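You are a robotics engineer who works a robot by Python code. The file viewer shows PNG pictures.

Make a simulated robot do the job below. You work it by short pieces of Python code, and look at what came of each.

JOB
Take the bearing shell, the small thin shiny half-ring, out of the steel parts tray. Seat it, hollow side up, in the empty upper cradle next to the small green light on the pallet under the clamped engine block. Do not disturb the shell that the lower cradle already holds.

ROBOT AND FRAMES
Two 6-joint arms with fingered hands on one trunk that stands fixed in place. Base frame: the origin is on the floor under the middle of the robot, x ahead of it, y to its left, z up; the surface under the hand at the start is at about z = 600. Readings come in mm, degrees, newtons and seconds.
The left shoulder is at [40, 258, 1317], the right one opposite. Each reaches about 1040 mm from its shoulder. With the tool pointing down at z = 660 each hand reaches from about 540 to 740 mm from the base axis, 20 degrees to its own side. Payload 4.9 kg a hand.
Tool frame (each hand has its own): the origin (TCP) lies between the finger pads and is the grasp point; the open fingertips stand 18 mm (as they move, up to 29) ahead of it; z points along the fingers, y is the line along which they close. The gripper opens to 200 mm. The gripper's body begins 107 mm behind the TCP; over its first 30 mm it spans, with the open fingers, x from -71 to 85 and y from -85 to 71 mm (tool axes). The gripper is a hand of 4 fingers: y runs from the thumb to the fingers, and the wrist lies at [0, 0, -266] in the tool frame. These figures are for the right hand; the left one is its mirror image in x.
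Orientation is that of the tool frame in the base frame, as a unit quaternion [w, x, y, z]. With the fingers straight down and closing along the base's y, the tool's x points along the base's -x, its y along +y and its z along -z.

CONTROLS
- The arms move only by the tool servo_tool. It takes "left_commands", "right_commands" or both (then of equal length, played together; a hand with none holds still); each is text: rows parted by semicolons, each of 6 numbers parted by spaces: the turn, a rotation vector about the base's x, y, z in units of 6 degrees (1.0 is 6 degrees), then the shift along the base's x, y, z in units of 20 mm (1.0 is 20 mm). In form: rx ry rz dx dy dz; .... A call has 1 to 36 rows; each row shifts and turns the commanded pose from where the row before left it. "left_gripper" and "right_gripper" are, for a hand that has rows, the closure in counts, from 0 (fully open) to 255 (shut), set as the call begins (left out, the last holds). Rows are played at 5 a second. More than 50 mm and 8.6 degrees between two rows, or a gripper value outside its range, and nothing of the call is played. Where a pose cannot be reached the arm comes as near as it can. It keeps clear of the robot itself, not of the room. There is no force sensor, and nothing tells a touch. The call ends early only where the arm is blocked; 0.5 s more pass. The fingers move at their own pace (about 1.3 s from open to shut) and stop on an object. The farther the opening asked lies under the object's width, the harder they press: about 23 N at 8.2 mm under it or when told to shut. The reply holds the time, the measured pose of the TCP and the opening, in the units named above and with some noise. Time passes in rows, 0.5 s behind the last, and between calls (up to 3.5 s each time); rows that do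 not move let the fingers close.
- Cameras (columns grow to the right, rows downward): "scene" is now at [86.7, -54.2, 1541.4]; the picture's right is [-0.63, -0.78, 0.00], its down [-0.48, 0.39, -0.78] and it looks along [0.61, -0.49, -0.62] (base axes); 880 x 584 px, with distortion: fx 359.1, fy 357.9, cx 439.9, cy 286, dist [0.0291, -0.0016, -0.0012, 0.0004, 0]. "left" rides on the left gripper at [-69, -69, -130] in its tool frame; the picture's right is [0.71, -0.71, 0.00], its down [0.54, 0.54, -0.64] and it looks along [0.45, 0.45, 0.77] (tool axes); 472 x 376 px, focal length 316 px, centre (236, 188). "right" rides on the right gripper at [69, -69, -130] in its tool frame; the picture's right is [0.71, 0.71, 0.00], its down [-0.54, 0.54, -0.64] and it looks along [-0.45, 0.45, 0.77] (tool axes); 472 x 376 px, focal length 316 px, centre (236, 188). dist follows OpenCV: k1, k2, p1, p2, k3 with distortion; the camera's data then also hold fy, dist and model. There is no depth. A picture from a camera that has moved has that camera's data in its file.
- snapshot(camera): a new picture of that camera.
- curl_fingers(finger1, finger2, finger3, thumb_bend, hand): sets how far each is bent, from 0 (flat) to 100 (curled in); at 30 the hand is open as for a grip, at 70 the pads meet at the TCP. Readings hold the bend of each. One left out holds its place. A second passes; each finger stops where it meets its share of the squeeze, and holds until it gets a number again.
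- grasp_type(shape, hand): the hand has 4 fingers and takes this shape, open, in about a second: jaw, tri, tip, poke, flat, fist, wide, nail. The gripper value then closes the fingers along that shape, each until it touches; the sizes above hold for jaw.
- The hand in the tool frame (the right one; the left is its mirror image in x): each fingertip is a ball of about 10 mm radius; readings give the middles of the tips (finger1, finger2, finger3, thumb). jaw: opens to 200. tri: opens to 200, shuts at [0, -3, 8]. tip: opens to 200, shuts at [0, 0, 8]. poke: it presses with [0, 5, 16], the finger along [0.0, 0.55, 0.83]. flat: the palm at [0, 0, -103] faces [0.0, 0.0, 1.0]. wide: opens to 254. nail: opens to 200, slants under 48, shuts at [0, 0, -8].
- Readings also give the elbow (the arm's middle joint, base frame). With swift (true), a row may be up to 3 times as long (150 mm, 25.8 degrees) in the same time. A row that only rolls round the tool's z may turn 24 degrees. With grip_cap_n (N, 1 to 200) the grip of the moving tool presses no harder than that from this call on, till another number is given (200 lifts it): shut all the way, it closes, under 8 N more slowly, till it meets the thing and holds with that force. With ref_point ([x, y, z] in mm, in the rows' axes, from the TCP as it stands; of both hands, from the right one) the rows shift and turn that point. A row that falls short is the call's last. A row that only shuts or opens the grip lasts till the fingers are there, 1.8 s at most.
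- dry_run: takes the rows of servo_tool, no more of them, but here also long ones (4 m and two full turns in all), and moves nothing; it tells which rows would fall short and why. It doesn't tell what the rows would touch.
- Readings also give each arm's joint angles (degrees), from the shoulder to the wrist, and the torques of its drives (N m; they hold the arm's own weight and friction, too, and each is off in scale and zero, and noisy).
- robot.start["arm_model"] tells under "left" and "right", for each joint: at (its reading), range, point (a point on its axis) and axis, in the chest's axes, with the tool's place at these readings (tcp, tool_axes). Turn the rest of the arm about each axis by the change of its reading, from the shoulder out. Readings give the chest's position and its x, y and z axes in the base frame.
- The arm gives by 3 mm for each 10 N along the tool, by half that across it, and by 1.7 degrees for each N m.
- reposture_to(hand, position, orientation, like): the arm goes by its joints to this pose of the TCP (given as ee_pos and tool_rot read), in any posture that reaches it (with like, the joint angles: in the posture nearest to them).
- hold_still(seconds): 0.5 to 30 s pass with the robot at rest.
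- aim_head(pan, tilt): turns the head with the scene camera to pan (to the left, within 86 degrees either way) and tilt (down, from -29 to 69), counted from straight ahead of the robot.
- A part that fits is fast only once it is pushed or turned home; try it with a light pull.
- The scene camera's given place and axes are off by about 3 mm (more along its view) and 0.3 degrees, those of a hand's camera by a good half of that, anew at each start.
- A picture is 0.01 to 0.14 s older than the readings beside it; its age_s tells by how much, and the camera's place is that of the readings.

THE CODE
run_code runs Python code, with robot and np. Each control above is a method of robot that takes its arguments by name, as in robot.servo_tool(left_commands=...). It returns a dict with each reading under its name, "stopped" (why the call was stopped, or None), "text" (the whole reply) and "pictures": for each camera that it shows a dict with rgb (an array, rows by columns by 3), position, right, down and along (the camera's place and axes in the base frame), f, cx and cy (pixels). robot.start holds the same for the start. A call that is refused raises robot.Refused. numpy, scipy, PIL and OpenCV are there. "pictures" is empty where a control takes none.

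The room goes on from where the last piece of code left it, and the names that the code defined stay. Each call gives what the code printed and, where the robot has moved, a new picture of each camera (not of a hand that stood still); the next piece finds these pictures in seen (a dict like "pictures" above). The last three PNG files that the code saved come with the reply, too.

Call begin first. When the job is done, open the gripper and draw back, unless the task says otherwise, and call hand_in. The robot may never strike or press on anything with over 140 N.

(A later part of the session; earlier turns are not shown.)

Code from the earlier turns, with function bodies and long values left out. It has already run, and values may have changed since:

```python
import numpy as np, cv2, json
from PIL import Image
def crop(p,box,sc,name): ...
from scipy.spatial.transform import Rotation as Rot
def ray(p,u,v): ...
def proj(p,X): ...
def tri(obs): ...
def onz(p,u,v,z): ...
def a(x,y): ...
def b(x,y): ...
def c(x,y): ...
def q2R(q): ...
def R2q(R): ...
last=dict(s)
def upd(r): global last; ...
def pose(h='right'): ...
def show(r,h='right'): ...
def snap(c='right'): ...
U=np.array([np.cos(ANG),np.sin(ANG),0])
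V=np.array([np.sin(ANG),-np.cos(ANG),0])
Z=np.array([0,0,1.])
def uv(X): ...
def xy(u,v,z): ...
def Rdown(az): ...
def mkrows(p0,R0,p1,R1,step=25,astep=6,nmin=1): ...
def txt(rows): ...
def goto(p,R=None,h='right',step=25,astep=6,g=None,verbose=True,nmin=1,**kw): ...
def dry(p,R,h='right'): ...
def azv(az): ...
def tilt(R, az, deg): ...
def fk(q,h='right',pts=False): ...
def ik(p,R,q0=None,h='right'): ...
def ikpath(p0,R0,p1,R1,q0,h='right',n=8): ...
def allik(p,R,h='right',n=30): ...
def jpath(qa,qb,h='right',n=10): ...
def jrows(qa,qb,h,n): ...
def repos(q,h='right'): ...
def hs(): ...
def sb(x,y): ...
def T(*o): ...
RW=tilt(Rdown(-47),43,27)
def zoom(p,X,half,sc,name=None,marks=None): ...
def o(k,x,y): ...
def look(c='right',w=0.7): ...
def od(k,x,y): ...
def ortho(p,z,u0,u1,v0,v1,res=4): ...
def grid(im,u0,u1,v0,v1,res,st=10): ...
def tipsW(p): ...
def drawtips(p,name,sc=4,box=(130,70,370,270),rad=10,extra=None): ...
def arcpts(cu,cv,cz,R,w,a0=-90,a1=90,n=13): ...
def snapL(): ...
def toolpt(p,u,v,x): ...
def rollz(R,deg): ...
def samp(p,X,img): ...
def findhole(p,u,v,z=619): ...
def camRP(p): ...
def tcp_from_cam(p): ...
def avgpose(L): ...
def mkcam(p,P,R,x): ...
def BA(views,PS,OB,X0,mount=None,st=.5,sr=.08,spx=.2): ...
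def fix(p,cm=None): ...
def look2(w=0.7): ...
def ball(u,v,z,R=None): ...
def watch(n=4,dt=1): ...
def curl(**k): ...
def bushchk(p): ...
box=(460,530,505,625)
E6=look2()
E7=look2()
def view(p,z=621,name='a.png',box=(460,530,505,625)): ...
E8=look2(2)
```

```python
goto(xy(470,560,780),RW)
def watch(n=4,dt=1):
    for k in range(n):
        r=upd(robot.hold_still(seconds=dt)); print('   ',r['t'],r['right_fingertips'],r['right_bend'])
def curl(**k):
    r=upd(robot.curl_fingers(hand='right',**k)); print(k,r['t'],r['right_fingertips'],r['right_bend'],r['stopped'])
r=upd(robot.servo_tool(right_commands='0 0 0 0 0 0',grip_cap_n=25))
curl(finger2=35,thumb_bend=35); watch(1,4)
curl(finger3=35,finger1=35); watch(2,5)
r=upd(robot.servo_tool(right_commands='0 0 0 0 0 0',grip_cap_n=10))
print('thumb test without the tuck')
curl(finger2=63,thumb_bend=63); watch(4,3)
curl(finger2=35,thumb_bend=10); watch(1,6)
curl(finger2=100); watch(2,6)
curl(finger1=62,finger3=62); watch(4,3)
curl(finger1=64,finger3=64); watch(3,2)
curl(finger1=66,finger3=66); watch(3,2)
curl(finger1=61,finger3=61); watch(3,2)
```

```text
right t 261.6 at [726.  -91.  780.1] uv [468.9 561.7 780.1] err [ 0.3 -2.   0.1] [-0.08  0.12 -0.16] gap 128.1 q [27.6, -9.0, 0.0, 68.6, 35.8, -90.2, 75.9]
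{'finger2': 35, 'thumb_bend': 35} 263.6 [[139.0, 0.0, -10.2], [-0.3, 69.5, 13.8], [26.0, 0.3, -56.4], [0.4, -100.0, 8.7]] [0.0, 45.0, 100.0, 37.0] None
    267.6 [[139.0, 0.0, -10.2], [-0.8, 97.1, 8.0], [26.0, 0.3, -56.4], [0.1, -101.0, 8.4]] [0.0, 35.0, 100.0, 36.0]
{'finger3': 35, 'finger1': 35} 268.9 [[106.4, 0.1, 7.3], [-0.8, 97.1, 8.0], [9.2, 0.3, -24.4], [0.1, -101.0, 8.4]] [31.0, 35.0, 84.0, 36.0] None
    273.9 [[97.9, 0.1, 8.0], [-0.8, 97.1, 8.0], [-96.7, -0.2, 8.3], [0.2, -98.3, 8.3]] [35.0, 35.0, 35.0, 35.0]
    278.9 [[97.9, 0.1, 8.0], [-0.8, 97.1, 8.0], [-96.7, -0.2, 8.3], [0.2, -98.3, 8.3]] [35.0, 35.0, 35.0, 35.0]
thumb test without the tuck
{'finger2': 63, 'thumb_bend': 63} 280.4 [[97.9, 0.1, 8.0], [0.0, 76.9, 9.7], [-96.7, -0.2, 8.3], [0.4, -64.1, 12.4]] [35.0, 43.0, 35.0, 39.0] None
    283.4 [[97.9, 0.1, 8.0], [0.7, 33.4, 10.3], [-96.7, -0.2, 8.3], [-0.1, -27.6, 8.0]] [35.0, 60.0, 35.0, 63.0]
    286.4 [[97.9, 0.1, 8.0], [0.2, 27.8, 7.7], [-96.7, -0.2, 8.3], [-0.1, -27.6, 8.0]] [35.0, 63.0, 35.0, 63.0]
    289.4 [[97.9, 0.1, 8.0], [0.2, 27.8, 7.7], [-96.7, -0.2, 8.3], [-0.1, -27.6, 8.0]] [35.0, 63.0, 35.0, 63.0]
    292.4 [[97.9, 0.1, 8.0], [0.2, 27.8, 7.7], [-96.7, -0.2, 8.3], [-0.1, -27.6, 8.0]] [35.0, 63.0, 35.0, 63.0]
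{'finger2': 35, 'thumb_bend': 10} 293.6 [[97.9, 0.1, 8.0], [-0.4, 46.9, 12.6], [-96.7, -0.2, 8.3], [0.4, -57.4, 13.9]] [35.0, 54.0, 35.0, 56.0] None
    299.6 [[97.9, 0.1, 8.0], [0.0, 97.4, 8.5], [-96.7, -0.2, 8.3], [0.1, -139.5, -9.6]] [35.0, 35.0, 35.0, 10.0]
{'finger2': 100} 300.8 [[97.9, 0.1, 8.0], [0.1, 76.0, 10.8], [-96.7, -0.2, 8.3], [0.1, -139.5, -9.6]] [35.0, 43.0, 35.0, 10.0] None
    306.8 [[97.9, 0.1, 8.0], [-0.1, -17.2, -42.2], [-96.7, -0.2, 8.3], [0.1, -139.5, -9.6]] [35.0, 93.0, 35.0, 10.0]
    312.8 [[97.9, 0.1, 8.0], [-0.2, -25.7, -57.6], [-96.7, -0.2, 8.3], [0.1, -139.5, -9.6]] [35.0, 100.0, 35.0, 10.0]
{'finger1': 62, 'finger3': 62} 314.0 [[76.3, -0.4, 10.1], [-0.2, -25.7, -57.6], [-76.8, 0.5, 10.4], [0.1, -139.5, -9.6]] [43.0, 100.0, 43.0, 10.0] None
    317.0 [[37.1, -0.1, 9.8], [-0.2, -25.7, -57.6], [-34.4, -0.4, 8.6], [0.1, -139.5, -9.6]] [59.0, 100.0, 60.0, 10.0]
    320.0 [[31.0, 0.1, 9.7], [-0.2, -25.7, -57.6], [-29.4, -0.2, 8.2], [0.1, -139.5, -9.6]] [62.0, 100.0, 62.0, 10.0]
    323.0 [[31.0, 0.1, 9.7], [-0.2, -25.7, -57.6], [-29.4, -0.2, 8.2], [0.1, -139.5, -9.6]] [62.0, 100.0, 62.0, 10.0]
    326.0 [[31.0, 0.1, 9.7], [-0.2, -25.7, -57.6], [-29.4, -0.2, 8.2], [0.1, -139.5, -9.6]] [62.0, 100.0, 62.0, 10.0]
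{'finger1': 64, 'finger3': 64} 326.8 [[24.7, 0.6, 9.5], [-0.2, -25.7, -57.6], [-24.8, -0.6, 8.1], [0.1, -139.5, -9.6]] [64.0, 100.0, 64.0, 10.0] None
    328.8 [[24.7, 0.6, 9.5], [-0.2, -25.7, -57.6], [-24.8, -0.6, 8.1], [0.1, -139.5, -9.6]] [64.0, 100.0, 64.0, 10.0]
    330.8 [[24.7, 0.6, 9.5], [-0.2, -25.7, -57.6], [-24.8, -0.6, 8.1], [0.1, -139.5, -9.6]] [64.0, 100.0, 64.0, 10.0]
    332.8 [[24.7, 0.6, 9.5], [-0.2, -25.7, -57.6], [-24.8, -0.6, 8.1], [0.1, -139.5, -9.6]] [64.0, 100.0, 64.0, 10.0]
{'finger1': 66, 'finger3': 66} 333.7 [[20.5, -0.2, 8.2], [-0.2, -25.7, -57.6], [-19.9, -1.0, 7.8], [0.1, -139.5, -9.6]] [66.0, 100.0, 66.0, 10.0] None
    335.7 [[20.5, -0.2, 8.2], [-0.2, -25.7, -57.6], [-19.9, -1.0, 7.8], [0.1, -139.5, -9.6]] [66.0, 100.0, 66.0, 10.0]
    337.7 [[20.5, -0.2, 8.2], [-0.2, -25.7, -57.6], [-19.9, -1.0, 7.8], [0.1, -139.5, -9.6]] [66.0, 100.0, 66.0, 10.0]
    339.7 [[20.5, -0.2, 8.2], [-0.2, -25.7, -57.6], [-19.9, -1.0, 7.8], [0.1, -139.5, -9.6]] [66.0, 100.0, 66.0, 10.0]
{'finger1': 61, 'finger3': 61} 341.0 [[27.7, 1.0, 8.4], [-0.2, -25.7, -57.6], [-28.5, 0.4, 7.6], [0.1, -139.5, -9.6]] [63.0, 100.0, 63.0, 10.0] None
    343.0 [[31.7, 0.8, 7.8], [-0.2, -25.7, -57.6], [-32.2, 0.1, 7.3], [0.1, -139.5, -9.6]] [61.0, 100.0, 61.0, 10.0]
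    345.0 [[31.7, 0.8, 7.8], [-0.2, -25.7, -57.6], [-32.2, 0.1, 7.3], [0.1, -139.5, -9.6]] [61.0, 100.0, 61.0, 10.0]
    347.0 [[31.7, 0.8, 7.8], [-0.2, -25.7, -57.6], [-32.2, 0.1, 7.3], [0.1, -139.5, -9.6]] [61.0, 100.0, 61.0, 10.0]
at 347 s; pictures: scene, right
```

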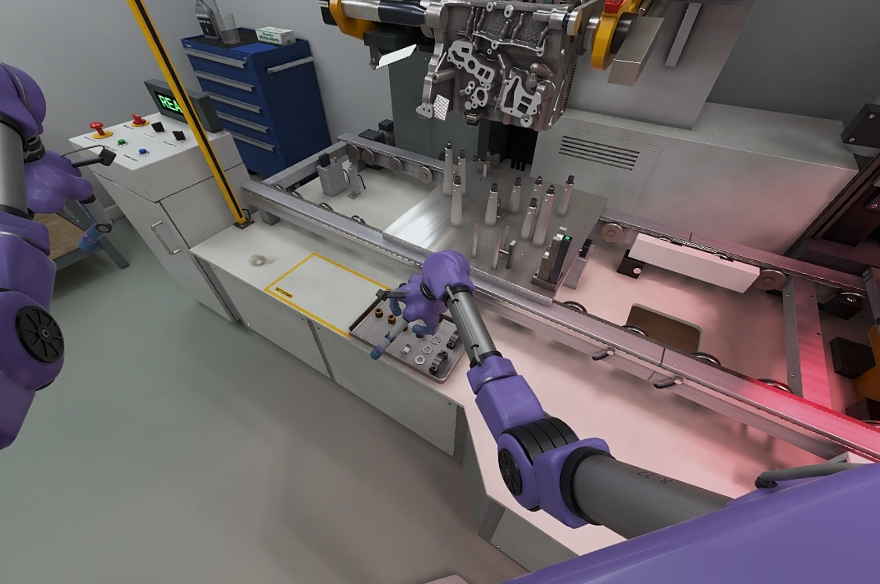

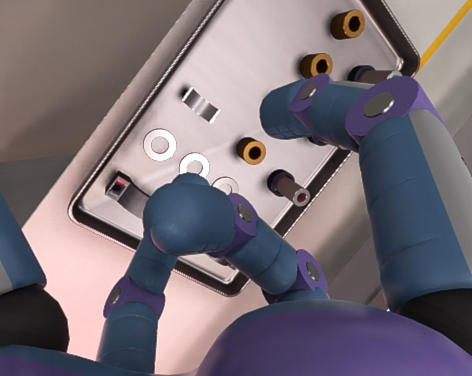

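```python
RW2=rollz(RW,90); print((np.stack([U,V,Z])@RW2.as_matrix()).round(2))
def yaw(R,deg): return Rot.from_rotvec([0,0,np.radians(deg)])*R
q=np.array(last['right_joint angles']); q[6]+=90
for nm,P_,R_ in [('here',xy(470,560,780),RW2),('pick',ball(493.3,567,621),RW2),('up',xy(470,570,760),RW2),('t1',xy(420,600,900),yaw(RW2,25)),('t2',xy(330,720,1040),yaw(RW2,25)),('t3',xy(215,850,1040),yaw(RW2,10)),('hover',ball(202,880,1030),RW2),('hover',ball(202,880,1010),RW2),('place',ball(202,880,985),RW2)]:
    q,e=ik(P_,R_,q); print(nm,q,e)
print()
q=np.array(last['right_joint angles']); q[6]+=90
for nm,P_,R_ in [('t1',xy(420,600,900),yaw(RW2,-25)),('t2',xy(330,720,1040),yaw(RW2,-25)),('t3',xy(215,850,1040),yaw(RW2,-10))]:
    q,e=ik(P_,R_,q); print(nm,q,e)
```

```text
[[ 0.   -0.89  0.45]
 [ 1.    0.   -0.  ]
 [ 0.   -0.45 -0.89]]
here [ 27.6  -9.1   0.   68.5  35.9 -90.  165.6] 0.0
pick [ 43.4  -7.2   0.   19.9  30.  -50.5 144.1] 0.0
up [ 28.7  -7.9   0.   64.   35.7 -85.9 163.1] 0.0
t1 [  35.9    0.7    0.    73.7   67.4 -121.3  159.6] 0.0
t2 [  48.7   16.9    0.    70.4   95.3 -141.1  172. ] 2.1
t3 [  50.9   31.5    0.    60.3   93.2 -128.7  165. ] 0.0
hover [  50.6   33.4    0.    59.4   88.1 -122.1  167.9] 0.0
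hover [  49.1   33.2    0.    58.9   86.6 -119.3  165.6] 0.0
place [  47.4   32.9    0.    57.9   84.8 -115.8  162.7] 0.0

t1 [ 15.2 -11.4   0.   95.1  24.1 -86.8 172. ] 103.9
t2 [ 36.3  18.5   0.   78.9  66.3 -98.8 172. ] 143.4
t3 [  45.9   32.7    0.    65.5   84.6 -115.2  172. ] 37.0
at 347 s; pictures: none, as the robot has not moved
```

```python
goto(xy(480,560,750),RW)
print(dry(xy(480,560,750),RW2))
goto(xy(480,560,750),RW2)
curl(thumb_bend=25,finger1=62,finger3=62); watch(2,2)
goto(ball(495,570,700),RW2)
F1=look2(1)
goto(ball(495,570,645),RW2,step=8)
F2=look2(1); bushchk(F1); bushchk(F2)
def drawtips(p,name,sc=4,box=(130,70,370,270),rad=10,extra=None):
    im=np.array(Image.fromarray(p['rgb']).crop(box).resize(((box[2]-box[0])*sc,(box[3]-box[1])*sc),Image.BICUBIC))
    for X in tipsW(p)[[0,2]]:
        d=X-p['position']; d/=np.linalg.norm(d); e1=np.cross(d,[0,0,1]);e1/=np.linalg.norm(e1);e2=np.cross(d,e1)
        a_=np.linspace(0,2*np.pi,40); pts=proj(p,X+rad*(np.outer(np.cos(a_),e1)+np.outer(np.sin(a_),e2)))
        for m in np.vstack([pts,proj(p,X)]): cv2.circle(im,(int((m[0]-box[0])*sc),int((m[1]-box[1])*sc)),1,(0,255,0),-1)
    if extra is not None:
        for m in proj(p,extra): cv2.circle(im,(int((m[0]-box[0])*sc),int((m[1]-box[1])*sc)),2,(255,255,0),-1)
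    if name: Image.fromarray(im).save(name)
    return im
def view(p,z=621,name='a.png',box=(460,530,510,630)):
    Image.fromarray(np.hstack([grid(ortho(p,z,*box,res=8),*box,8),drawtips(p,None,6,box=(170,80,310,240))])).save(name)
    print('tips',uv(tipsW(p)[2]),uv(tipsW(p)[0]),'cam',uv(p['position']))
view(F1); view(F2,name='b.png')
```

```text
right t 347.8 at [732.3 -83.8 750.9] uv [478.4 560.7 750.9] err [-0.7 -1.6  0.9] [ 0.    0.15 -0.03] gap 128.5 q [29.1, -9.1, 0.0, 62.0, 33.7, -84.0, 72.9]
every row is in reach
right fingertips at the last pose, as now bent (base frame): [[758.0, -104.0, 742.0], [731.0, -86.0, 813.0], [714.0, -57.0, 743.0], [820.0, -2.0, 822.0]]
right t 351.4 at [732.3 -83.  747.7] uv [479.  560.1 747.7] err [-0.7 -0.8 -2.3] [ 0.38  0.   -0.1 ] gap 128.5 q [29.1, -8.9, 0.0, 61.6, 34.1, -83.3, 162.3]
{'thumb_bend': 25, 'finger1': 62, 'finger3': 62} 352.6 [[29.3, -0.2, 8.5], [-0.2, -25.7, -57.6], [-29.8, 0.3, 8.4], [-0.3, -122.2, 2.2]] [62.0, 100.0, 62.0, 32.0] None
    354.6 [[29.3, -0.2, 8.5], [-0.2, -25.7, -57.6], [-29.8, 0.3, 8.4], [0.3, -126.1, 1.9]] [62.0, 100.0, 62.0, 26.0]
    356.6 [[29.3, -0.2, 8.5], [-0.2, -25.7, -57.6], [-29.8, 0.3, 8.4], [0.3, -126.1, 1.9]] [62.0, 100.0, 62.0, 26.0]
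right t 357.4 at [747.6 -85.1 705. ] uv [488.7 572.1 705. ] err [-0.5 -3.3 -2.1] [ 0.26  0.02 -0.01] gap 114.8 q [33.7, -7.8, 0.0, 48.5, 32.4, -72.8, 156.5]
right t 360.2 at [747.8 -83.9 653.3] uv [489.7 571.4 653.3] err [-0.3 -2.1  1.2] [ 0.26  0.02 -0.01] gap 114.8 q [38.5, -7.2, 0.0, 32.3, 30.7, -59.3, 148.8]
bush offsets []
bush offsets []
tips [493.  541.5 698.3] [493.5 600.6 698.3] cam [489.7 640.3 851.9]
tips [494.3 541.2 644.8] [494.8 600.3 644.8] cam [490.9 640.1 798.3]
at 361 s; pictures: scene, right, a.png, b.png
```

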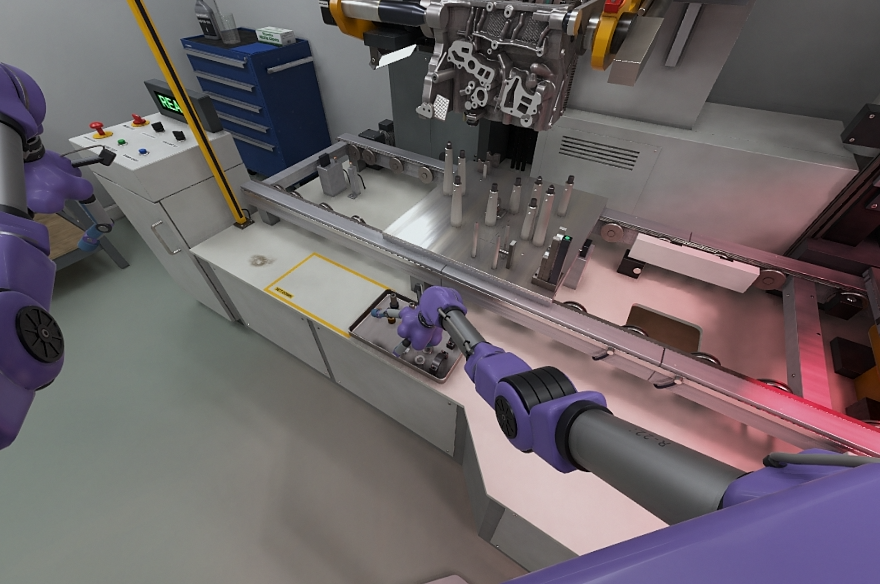

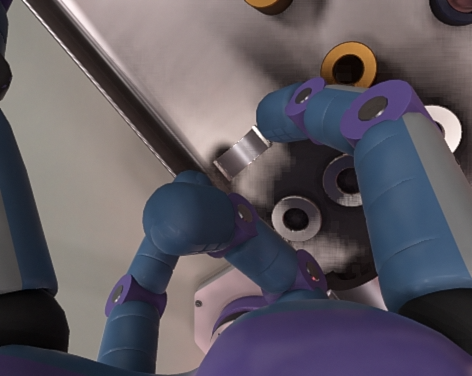

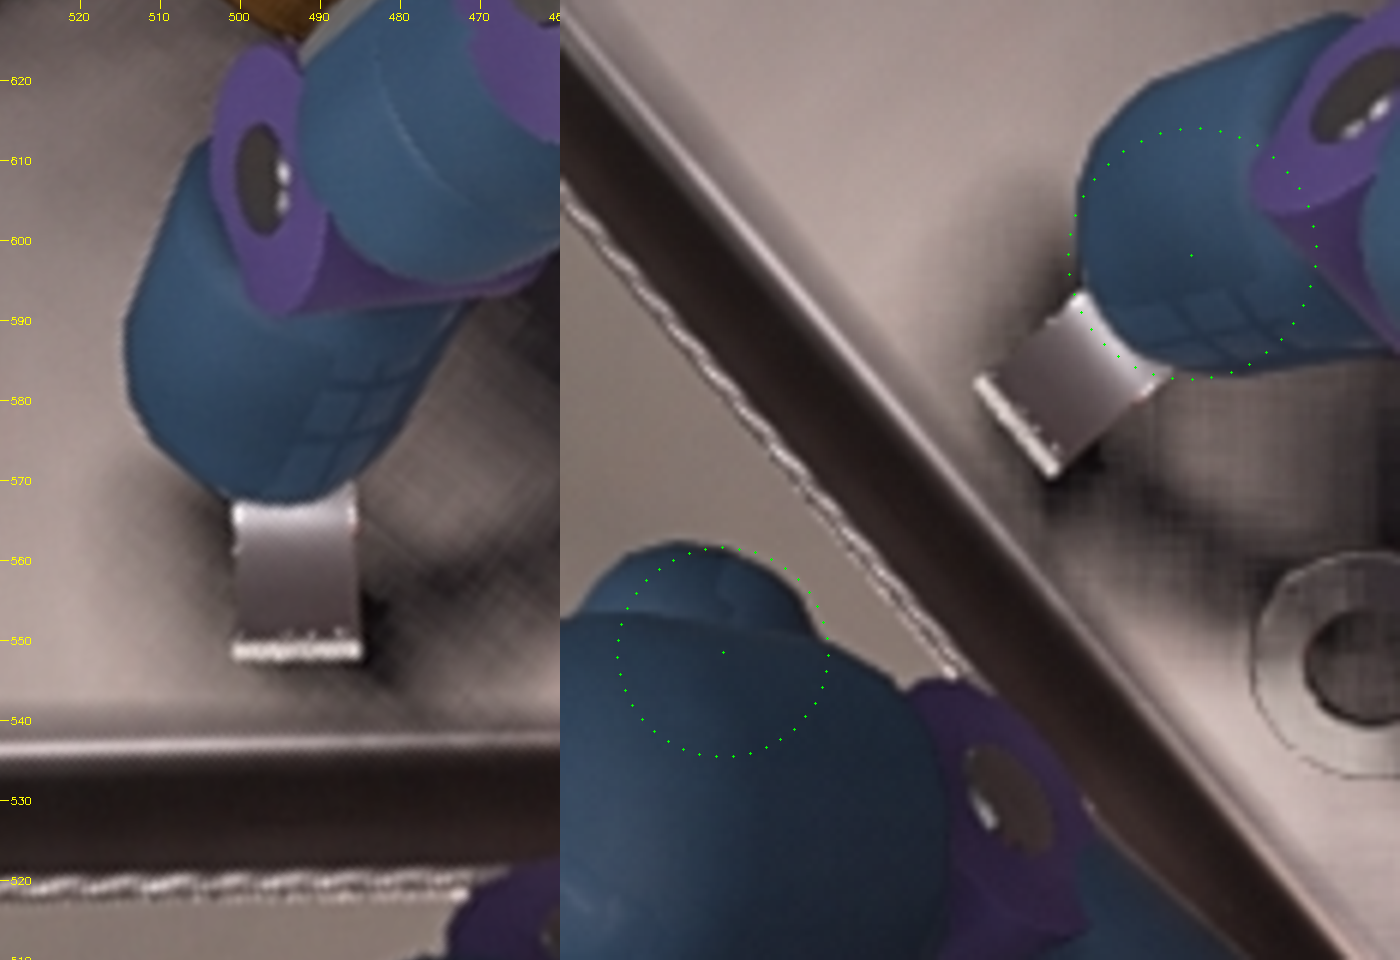

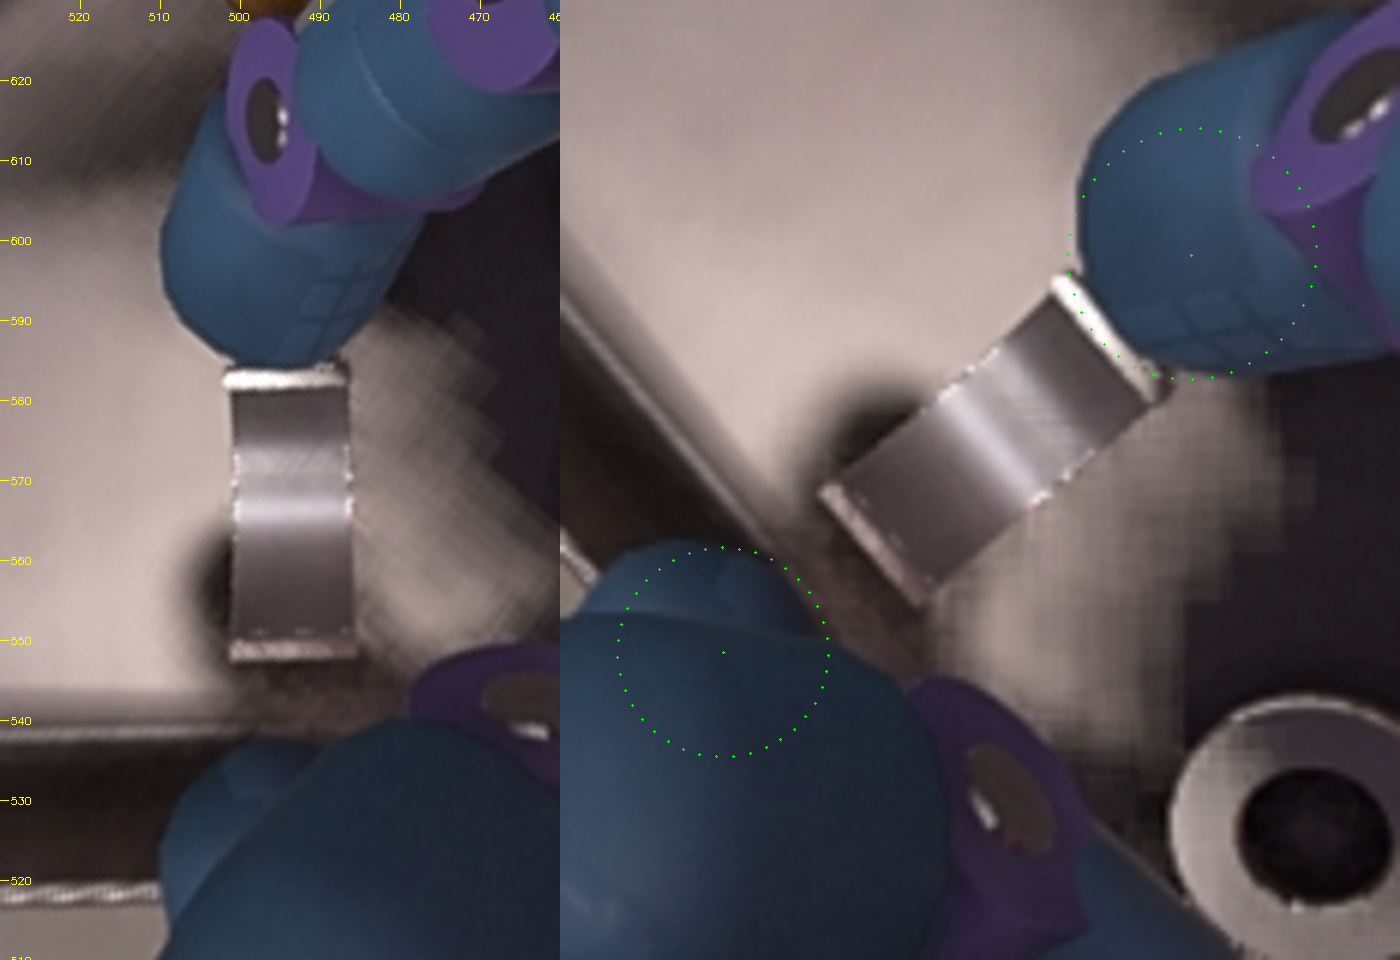

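```python
goto(ball(493.6,568.6,634),RW2,step=4)
goto(ball(493.6,568.6,627.5),RW2,step=2); print(last['right_fingertips'],last['right_joint torques'])
F3=look2(1); view(F3)
goto(ball(493.6,574.5,626.5),RW2,step=1); print(last['right_fingertips'],last['right_joint torques'])
F4=look2(1); view(F4,name='b.png')
```

```text
right t 362.0 at [746.  -83.2 642. ] uv [488.8 569.6 642. ] err [-0.1 -1.5  0.9] [ 0.26  0.02 -0.01] gap 114.8 q [40.1, -7.1, 0.0, 27.9, 30.6, -56.0, 146.9]
right t 364.0 at [745.5 -84.  634.6] uv [487.9 569.9 634.6] err [-0.6 -2.3 -0. ] [ 0.28  0.05 -0.11] gap 114.8 q [41.3, -7.0, 0.0, 24.7, 30.7, -53.8, 145.5]
[[29.3, -0.2, 8.5], [-0.2, -25.7, -57.6], [-29.2, 0.1, 6.7], [0.3, -126.1, 1.9]] [31.14, -7.08, 1.54, 12.82, 0.59, 0.3, -0.14]
tips [491.3 540.2 627.8] [492.1 598.7 627.4] cam [488.4 638.5 780.9]
right t 366.7 at [749.4 -87.5 632.2] uv [488.4 575.1 632.2] err [-0.7 -1.5 -1.4] [0.56 0.14 0.06] gap 114.8 q [45.0, -6.5, 0.0, 18.0, 31.8, -50.5, 142.8]
[[29.3, -0.2, 8.5], [-0.2, -25.7, -57.6], [-31.1, -0.7, 9.4], [0.3, -126.1, 1.9]] [30.8, -4.98, 1.65, 12.68, 0.28, 0.42, -0.1]
tips [493.4 542.6 625.1] [493.2 604.2 625.1] cam [489.2 644.4 778.5]
at 368 s; pictures: scene, right, a.png, b.png
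```

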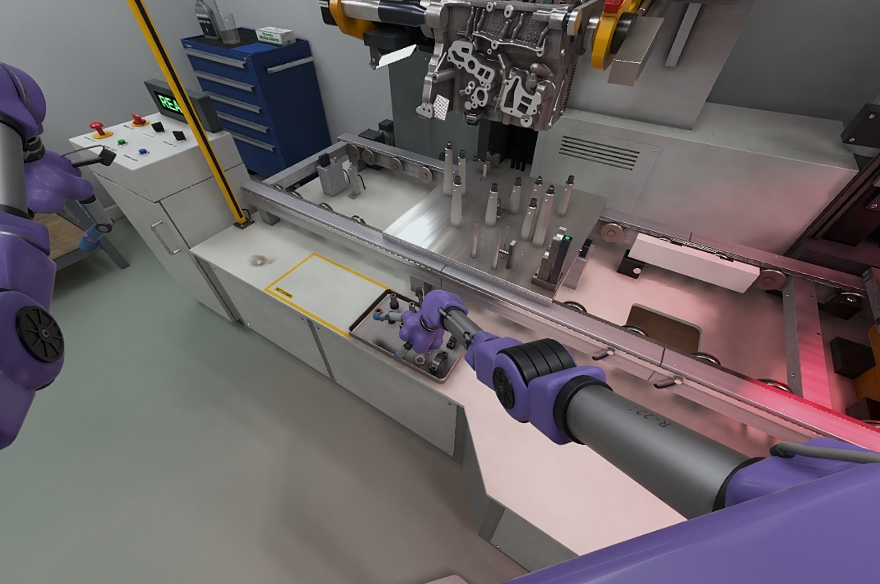

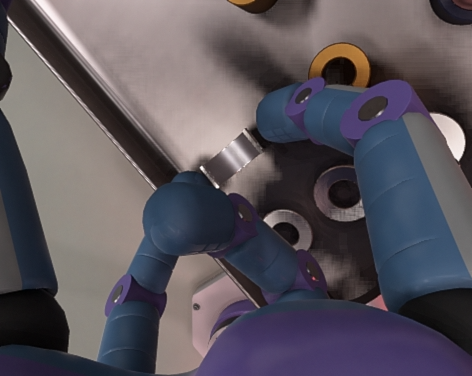

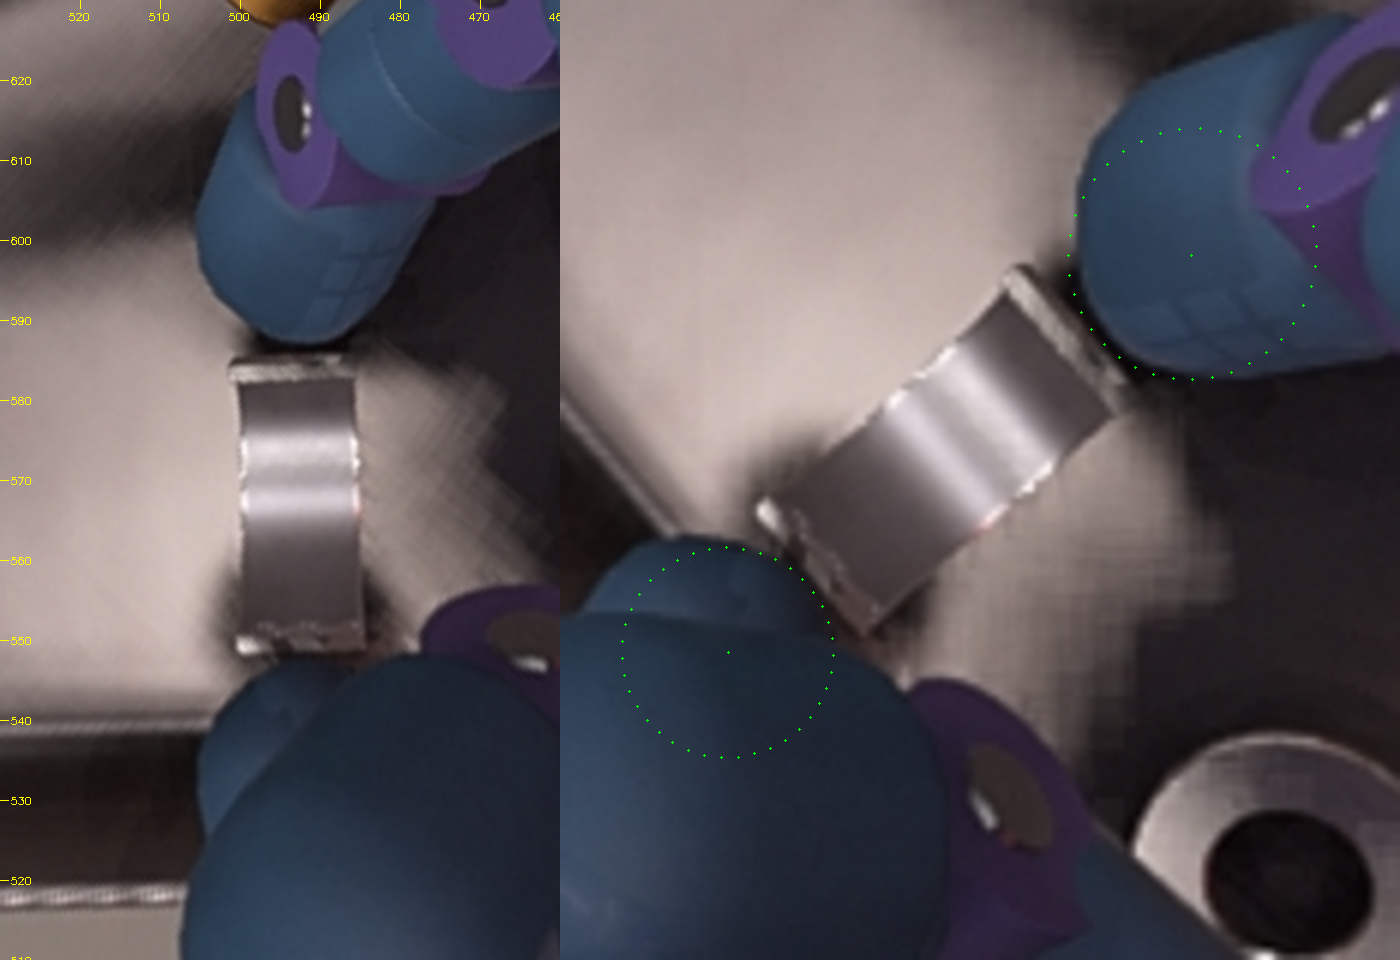

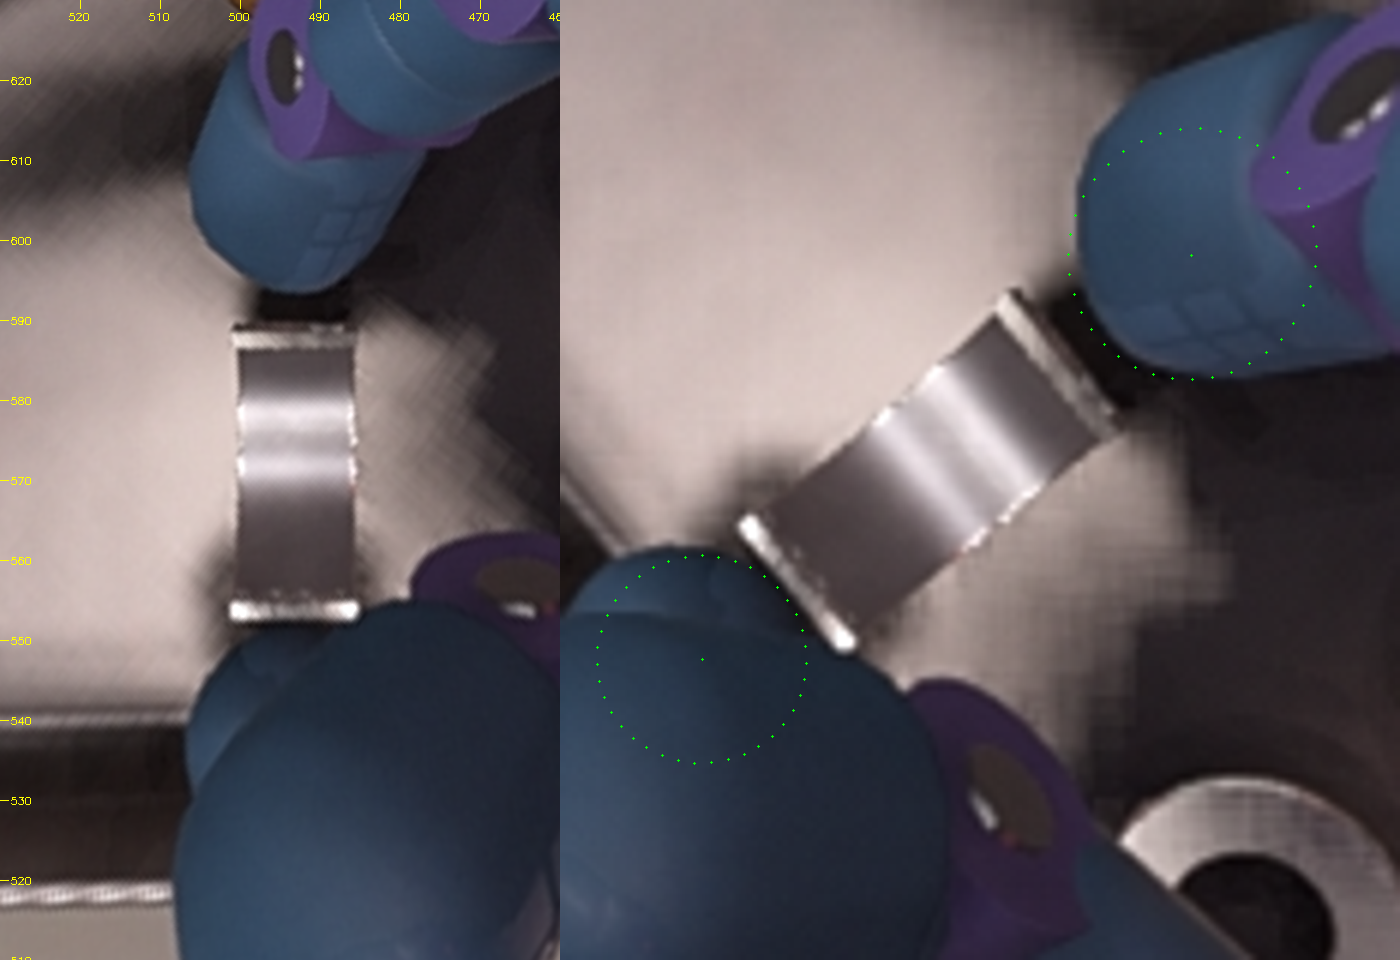

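```python
crop(F4,(130,150,350,330),5,'a.png')
P,R=F4['tcp']
for nm,px in (('distal pin',(245,212)),('knuckle pin',(311,273))):
    for x in (13,15):
        t_=toolpt(F4,*px,x); t_[0]=0; print(nm,t_,uv(P+R.apply(t_)))
for k in range(3): r=upd(robot.hold_still(seconds=.5)); print(r['right_joint torques'])
for p in (F1,F2,F4):
    f=findhole(p,491.4,635.4,626.5); print(f and uv(f[0]))
```

```text
distal pin [  0.   -6.4 -46.3] [473.7 575.2 676.8]
distal pin [  0.   -8.5 -49.3] [474.2 575.2 680.4]
knuckle pin [  0.   32.1 -54. ] [435.9 575.1 666.1]
knuckle pin [  0.   28.5 -56.8] [437.8 575.1 670.2]
[30.99, -5.79, 1.58, 12.12, 0.48, 0.2, -0.16]
[30.73, -5.78, 1.59, 12.34, 0.58, 0.12, -0.15]
[31.05, -6.31, 1.66, 11.71, 0.4, 0.22, -0.13]
[491.8 638.9 626.5]
[492.3 639.5 626.5]
[492.9 641.9 626.5]
at 369 s; pictures: scene, a.png
```

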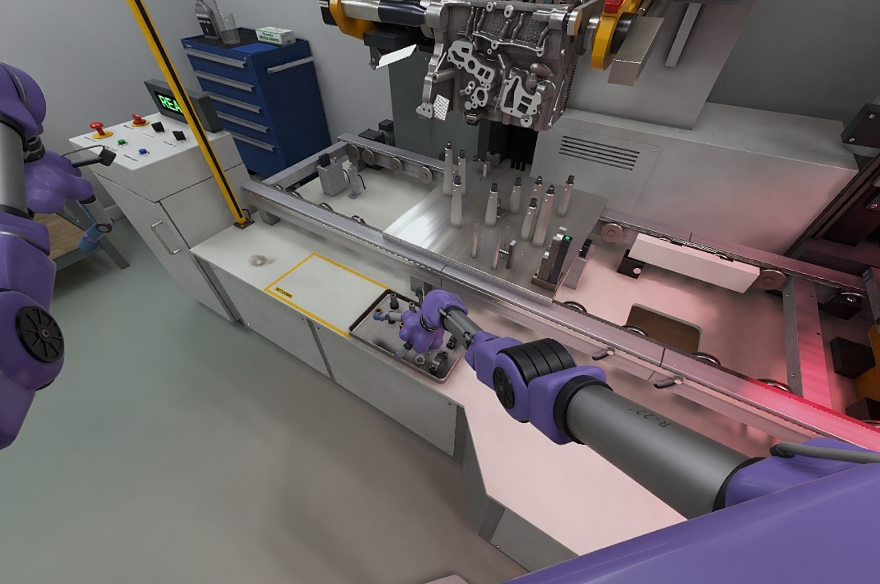

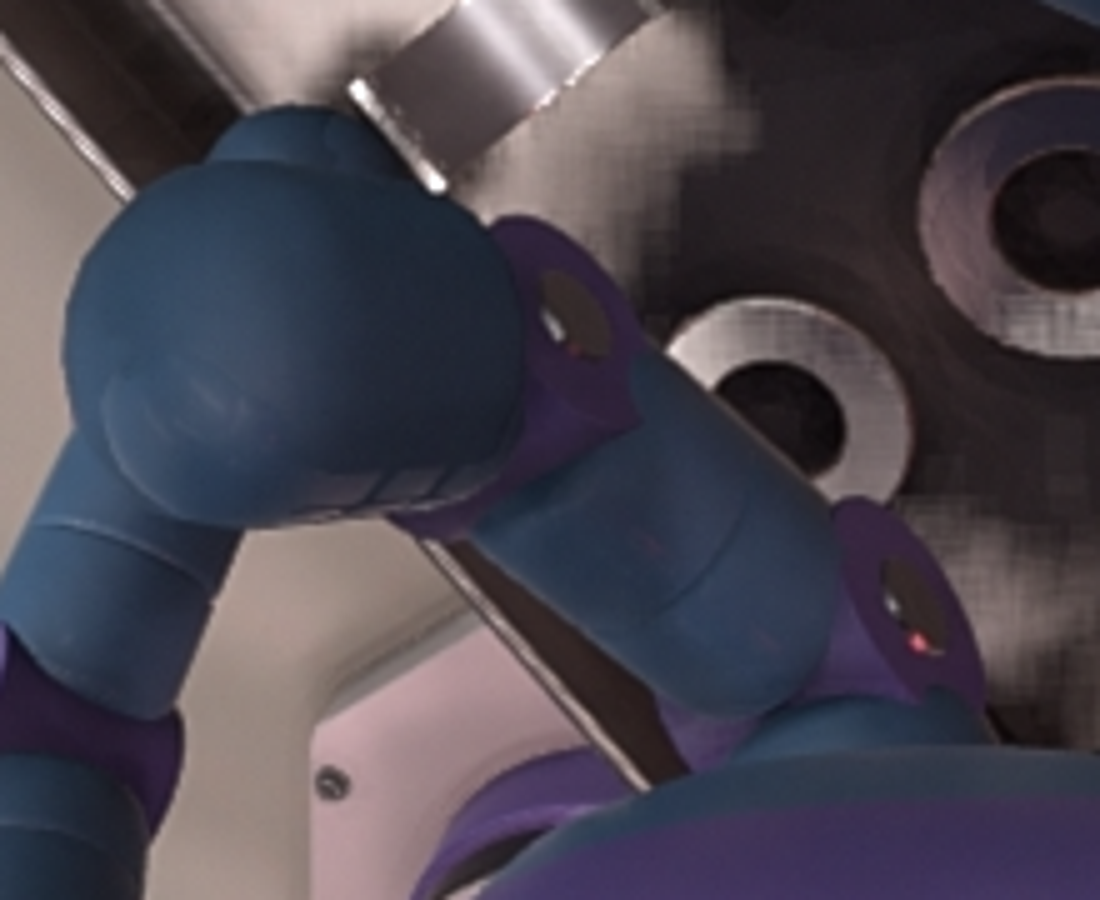

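```python
r=upd(robot.servo_tool(right_commands='0 0 0 0 0 0',grip_cap_n=6))
curl(finger3=63.5); watch(3); print(last['right_joint torques'])
F5=look2(1); view(F5)
```

```text
{'finger3': 63.5} 370.4 [[29.3, -0.2, 8.5], [-0.2, -25.7, -57.6], [-30.9, 0.5, 9.2], [0.9, -126.4, 0.6]] [62.0, 100.0, 61.0, 24.0] None
    371.4 [[29.3, -0.2, 8.5], [-0.2, -25.7, -57.6], [-31.9, -1.7, 8.1], [0.9, -126.4, 0.6]] [62.0, 100.0, 61.0, 24.0]
    372.4 [[29.3, -0.2, 8.5], [-0.2, -25.7, -57.6], [-31.9, -1.7, 8.1], [0.9, -126.4, 0.6]] [62.0, 100.0, 61.0, 24.0]
    373.4 [[29.3, -0.2, 8.5], [-0.2, -25.7, -57.6], [-31.9, -1.7, 8.1], [0.9, -126.4, 0.6]] [62.0, 100.0, 61.0, 24.0]
[32.53, -5.1, 1.59, 13.33, 0.46, 0.44, -0.12]
tips [494.4 543.3 626.2] [493.3 604.5 625. ] cam [489.4 644.3 778.5]
at 374 s; pictures: scene, a.png
```

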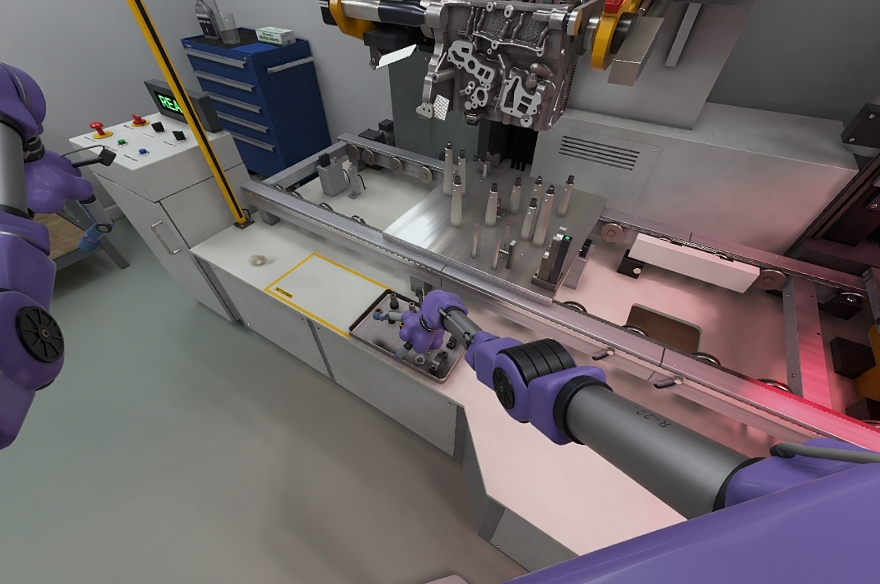

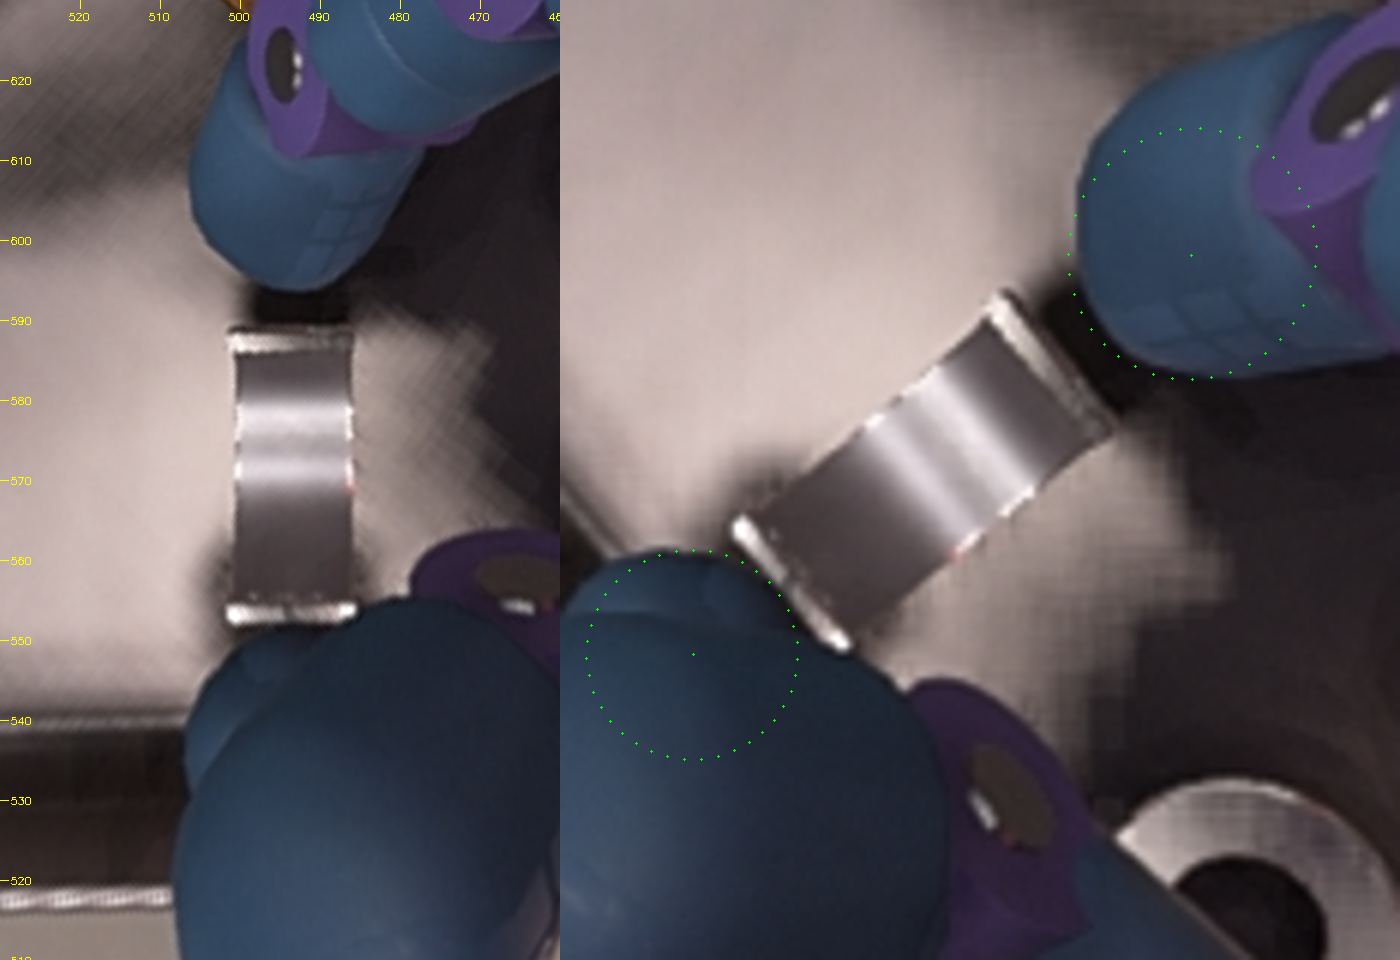

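```python
goto(ball(493.6,574.5,640),RW2,step=3); watch(2); print(last['right_joint torques'])
F6=look2(1); view(F6)
f=findhole(F6,492,640,626.5); print(f and uv(f[0]))
```

```text
right t 376.0 at [749.4 -89.2 645.5] uv [487.2 576.3 645.5] err [-0.7 -3.2 -1.6] [ 0.18 -0.09  0.11] gap 115.9 q [40.2, -6.7, 0.0, 28.4, 31.1, -56.8, 147.0]
    377.0 [[29.3, -0.2, 8.5], [-0.2, -25.7, -57.6], [-33.2, 0.9, 7.8], [0.1, -127.5, 0.1]] [62.0, 100.0, 61.0, 24.0]
    378.0 [[29.3, -0.2, 8.5], [-0.2, -25.7, -57.6], [-33.2, 0.9, 7.8], [0.1, -127.5, 0.1]] [62.0, 100.0, 61.0, 24.0]
[33.78, -5.15, 1.61, 15.75, 0.67, 0.77, -0.08]
tips [491.4 542.  639.1] [492.7 604.5 638.9] cam [488.8 644.1 792.4]
[492.4 639.6 626.5]
at 379 s; pictures: scene, right, a.png
```

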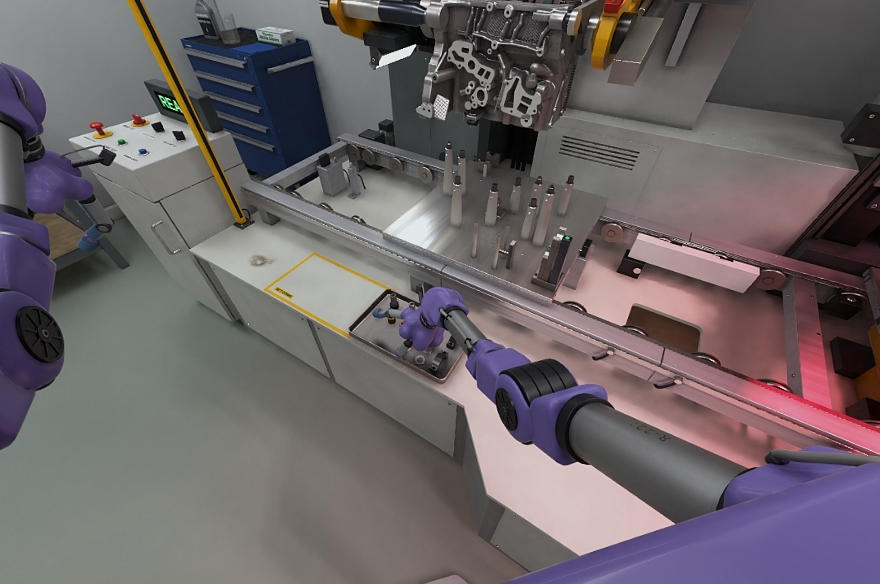

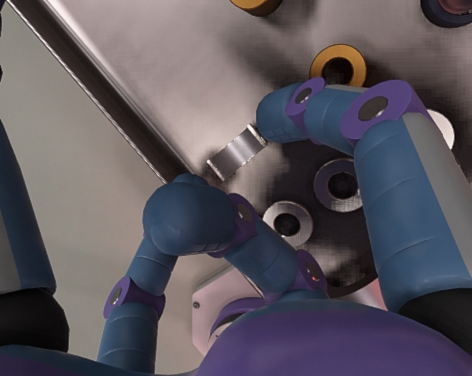

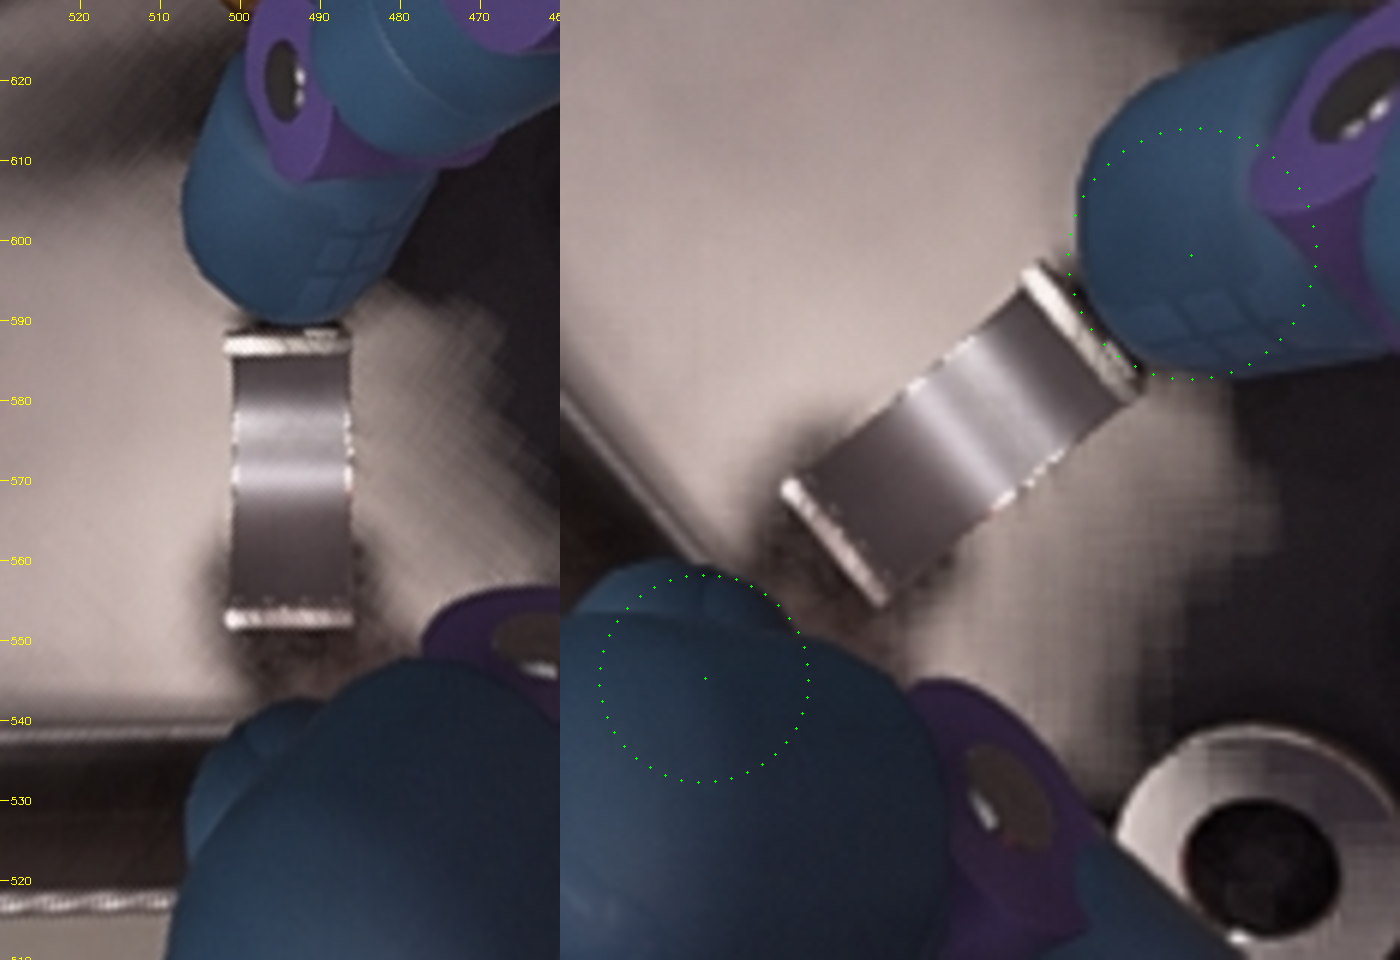

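```python
r=upd(robot.servo_tool(right_commands='0 0 0 0 0 0',grip_cap_n=10))
curl(finger3=62.5,finger1=62.5); watch(2)
f3x=last['right_fingertips'][2][0]; vT=543.6-f3x-0.7
goto(ball(494.8,vT,634),RW2,step=3)
goto(ball(494.8,vT,628.5),RW2,step=2); print(last['right_fingertips'],last['right_joint torques'])
F7=look2(1); view(F7)
goto(ball(494.8,vT+5.5,627),RW2,step=1); print(last['right_fingertips'],last['right_joint torques'])
F8=look2(1); view(F8,name='b.png'); print(last['right_joint torques'])
```

```text
{'finger3': 62.5, 'finger1': 62.5} 380.2 [[29.3, -0.2, 8.5], [-0.2, -25.7, -57.6], [-30.4, -0.2, 8.7], [0.5, -126.4, 1.4]] [62.0, 100.0, 62.0, 26.0] None
    381.2 [[29.3, -0.2, 8.5], [-0.2, -25.7, -57.6], [-30.4, -0.2, 8.7], [0.5, -126.4, 1.4]] [62.0, 100.0, 62.0, 26.0]
    382.2 [[29.3, -0.2, 8.5], [-0.2, -25.7, -57.6], [-30.4, -0.2, 8.7], [0.5, -126.4, 1.4]] [62.0, 100.0, 62.0, 26.0]
right t 383.3 at [751.  -86.  640.3] uv [490.6 575.1 640.3] err [ 0.8 -1.7 -0.8] [ 0.18 -0.09  0.11] gap 114.6 q [42.1, -6.8, 0.0, 24.2, 30.9, -54.0, 145.5]
right t 384.2 at [750.1 -85.1 634.1] uv [490.6 573.8 634.1] err [-0.1 -0.8 -1.5] [ 0.18 -0.09  0.11] gap 114.6 q [43.9, -6.8, 0.0, 20.1, 31.0, -51.3, 143.7]
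[[29.3, -0.2, 8.5], [-0.2, -25.7, -57.6], [-30.4, -0.2, 8.7], [0.5, -126.4, 1.4]] [33.6, -4.57, 1.74, 15.29, 0.52, 0.65, -0.06]
tips [494.7 543.2 626.5] [494.7 602.9 626.6] cam [490.9 642.6 780.1]
right t 386.8 at [753.1 -90.  633.8] uv [489.4 579.4 633.8] err [-0.9 -1.7 -0.3] [ 0.18 -0.09  0.11] gap 114.6 q [46.9, -6.4, 0.0, 14.5, 31.8, -48.5, 141.4]
[[29.3, -0.2, 8.5], [-0.2, -25.7, -57.6], [-30.4, -0.2, 8.7], [0.5, -126.4, 1.4]] [34.65, -3.92, 1.65, 14.96, 0.49, 0.7, -0.04]
tips [494.  548.9 626.2] [494.  608.6 626.4] cam [490.1 648.1 780. ]
[34.37, -4.43, 1.6, 14.52, 0.55, 0.7, -0.06]
at 388 s; pictures: scene, right, a.png, b.png
```

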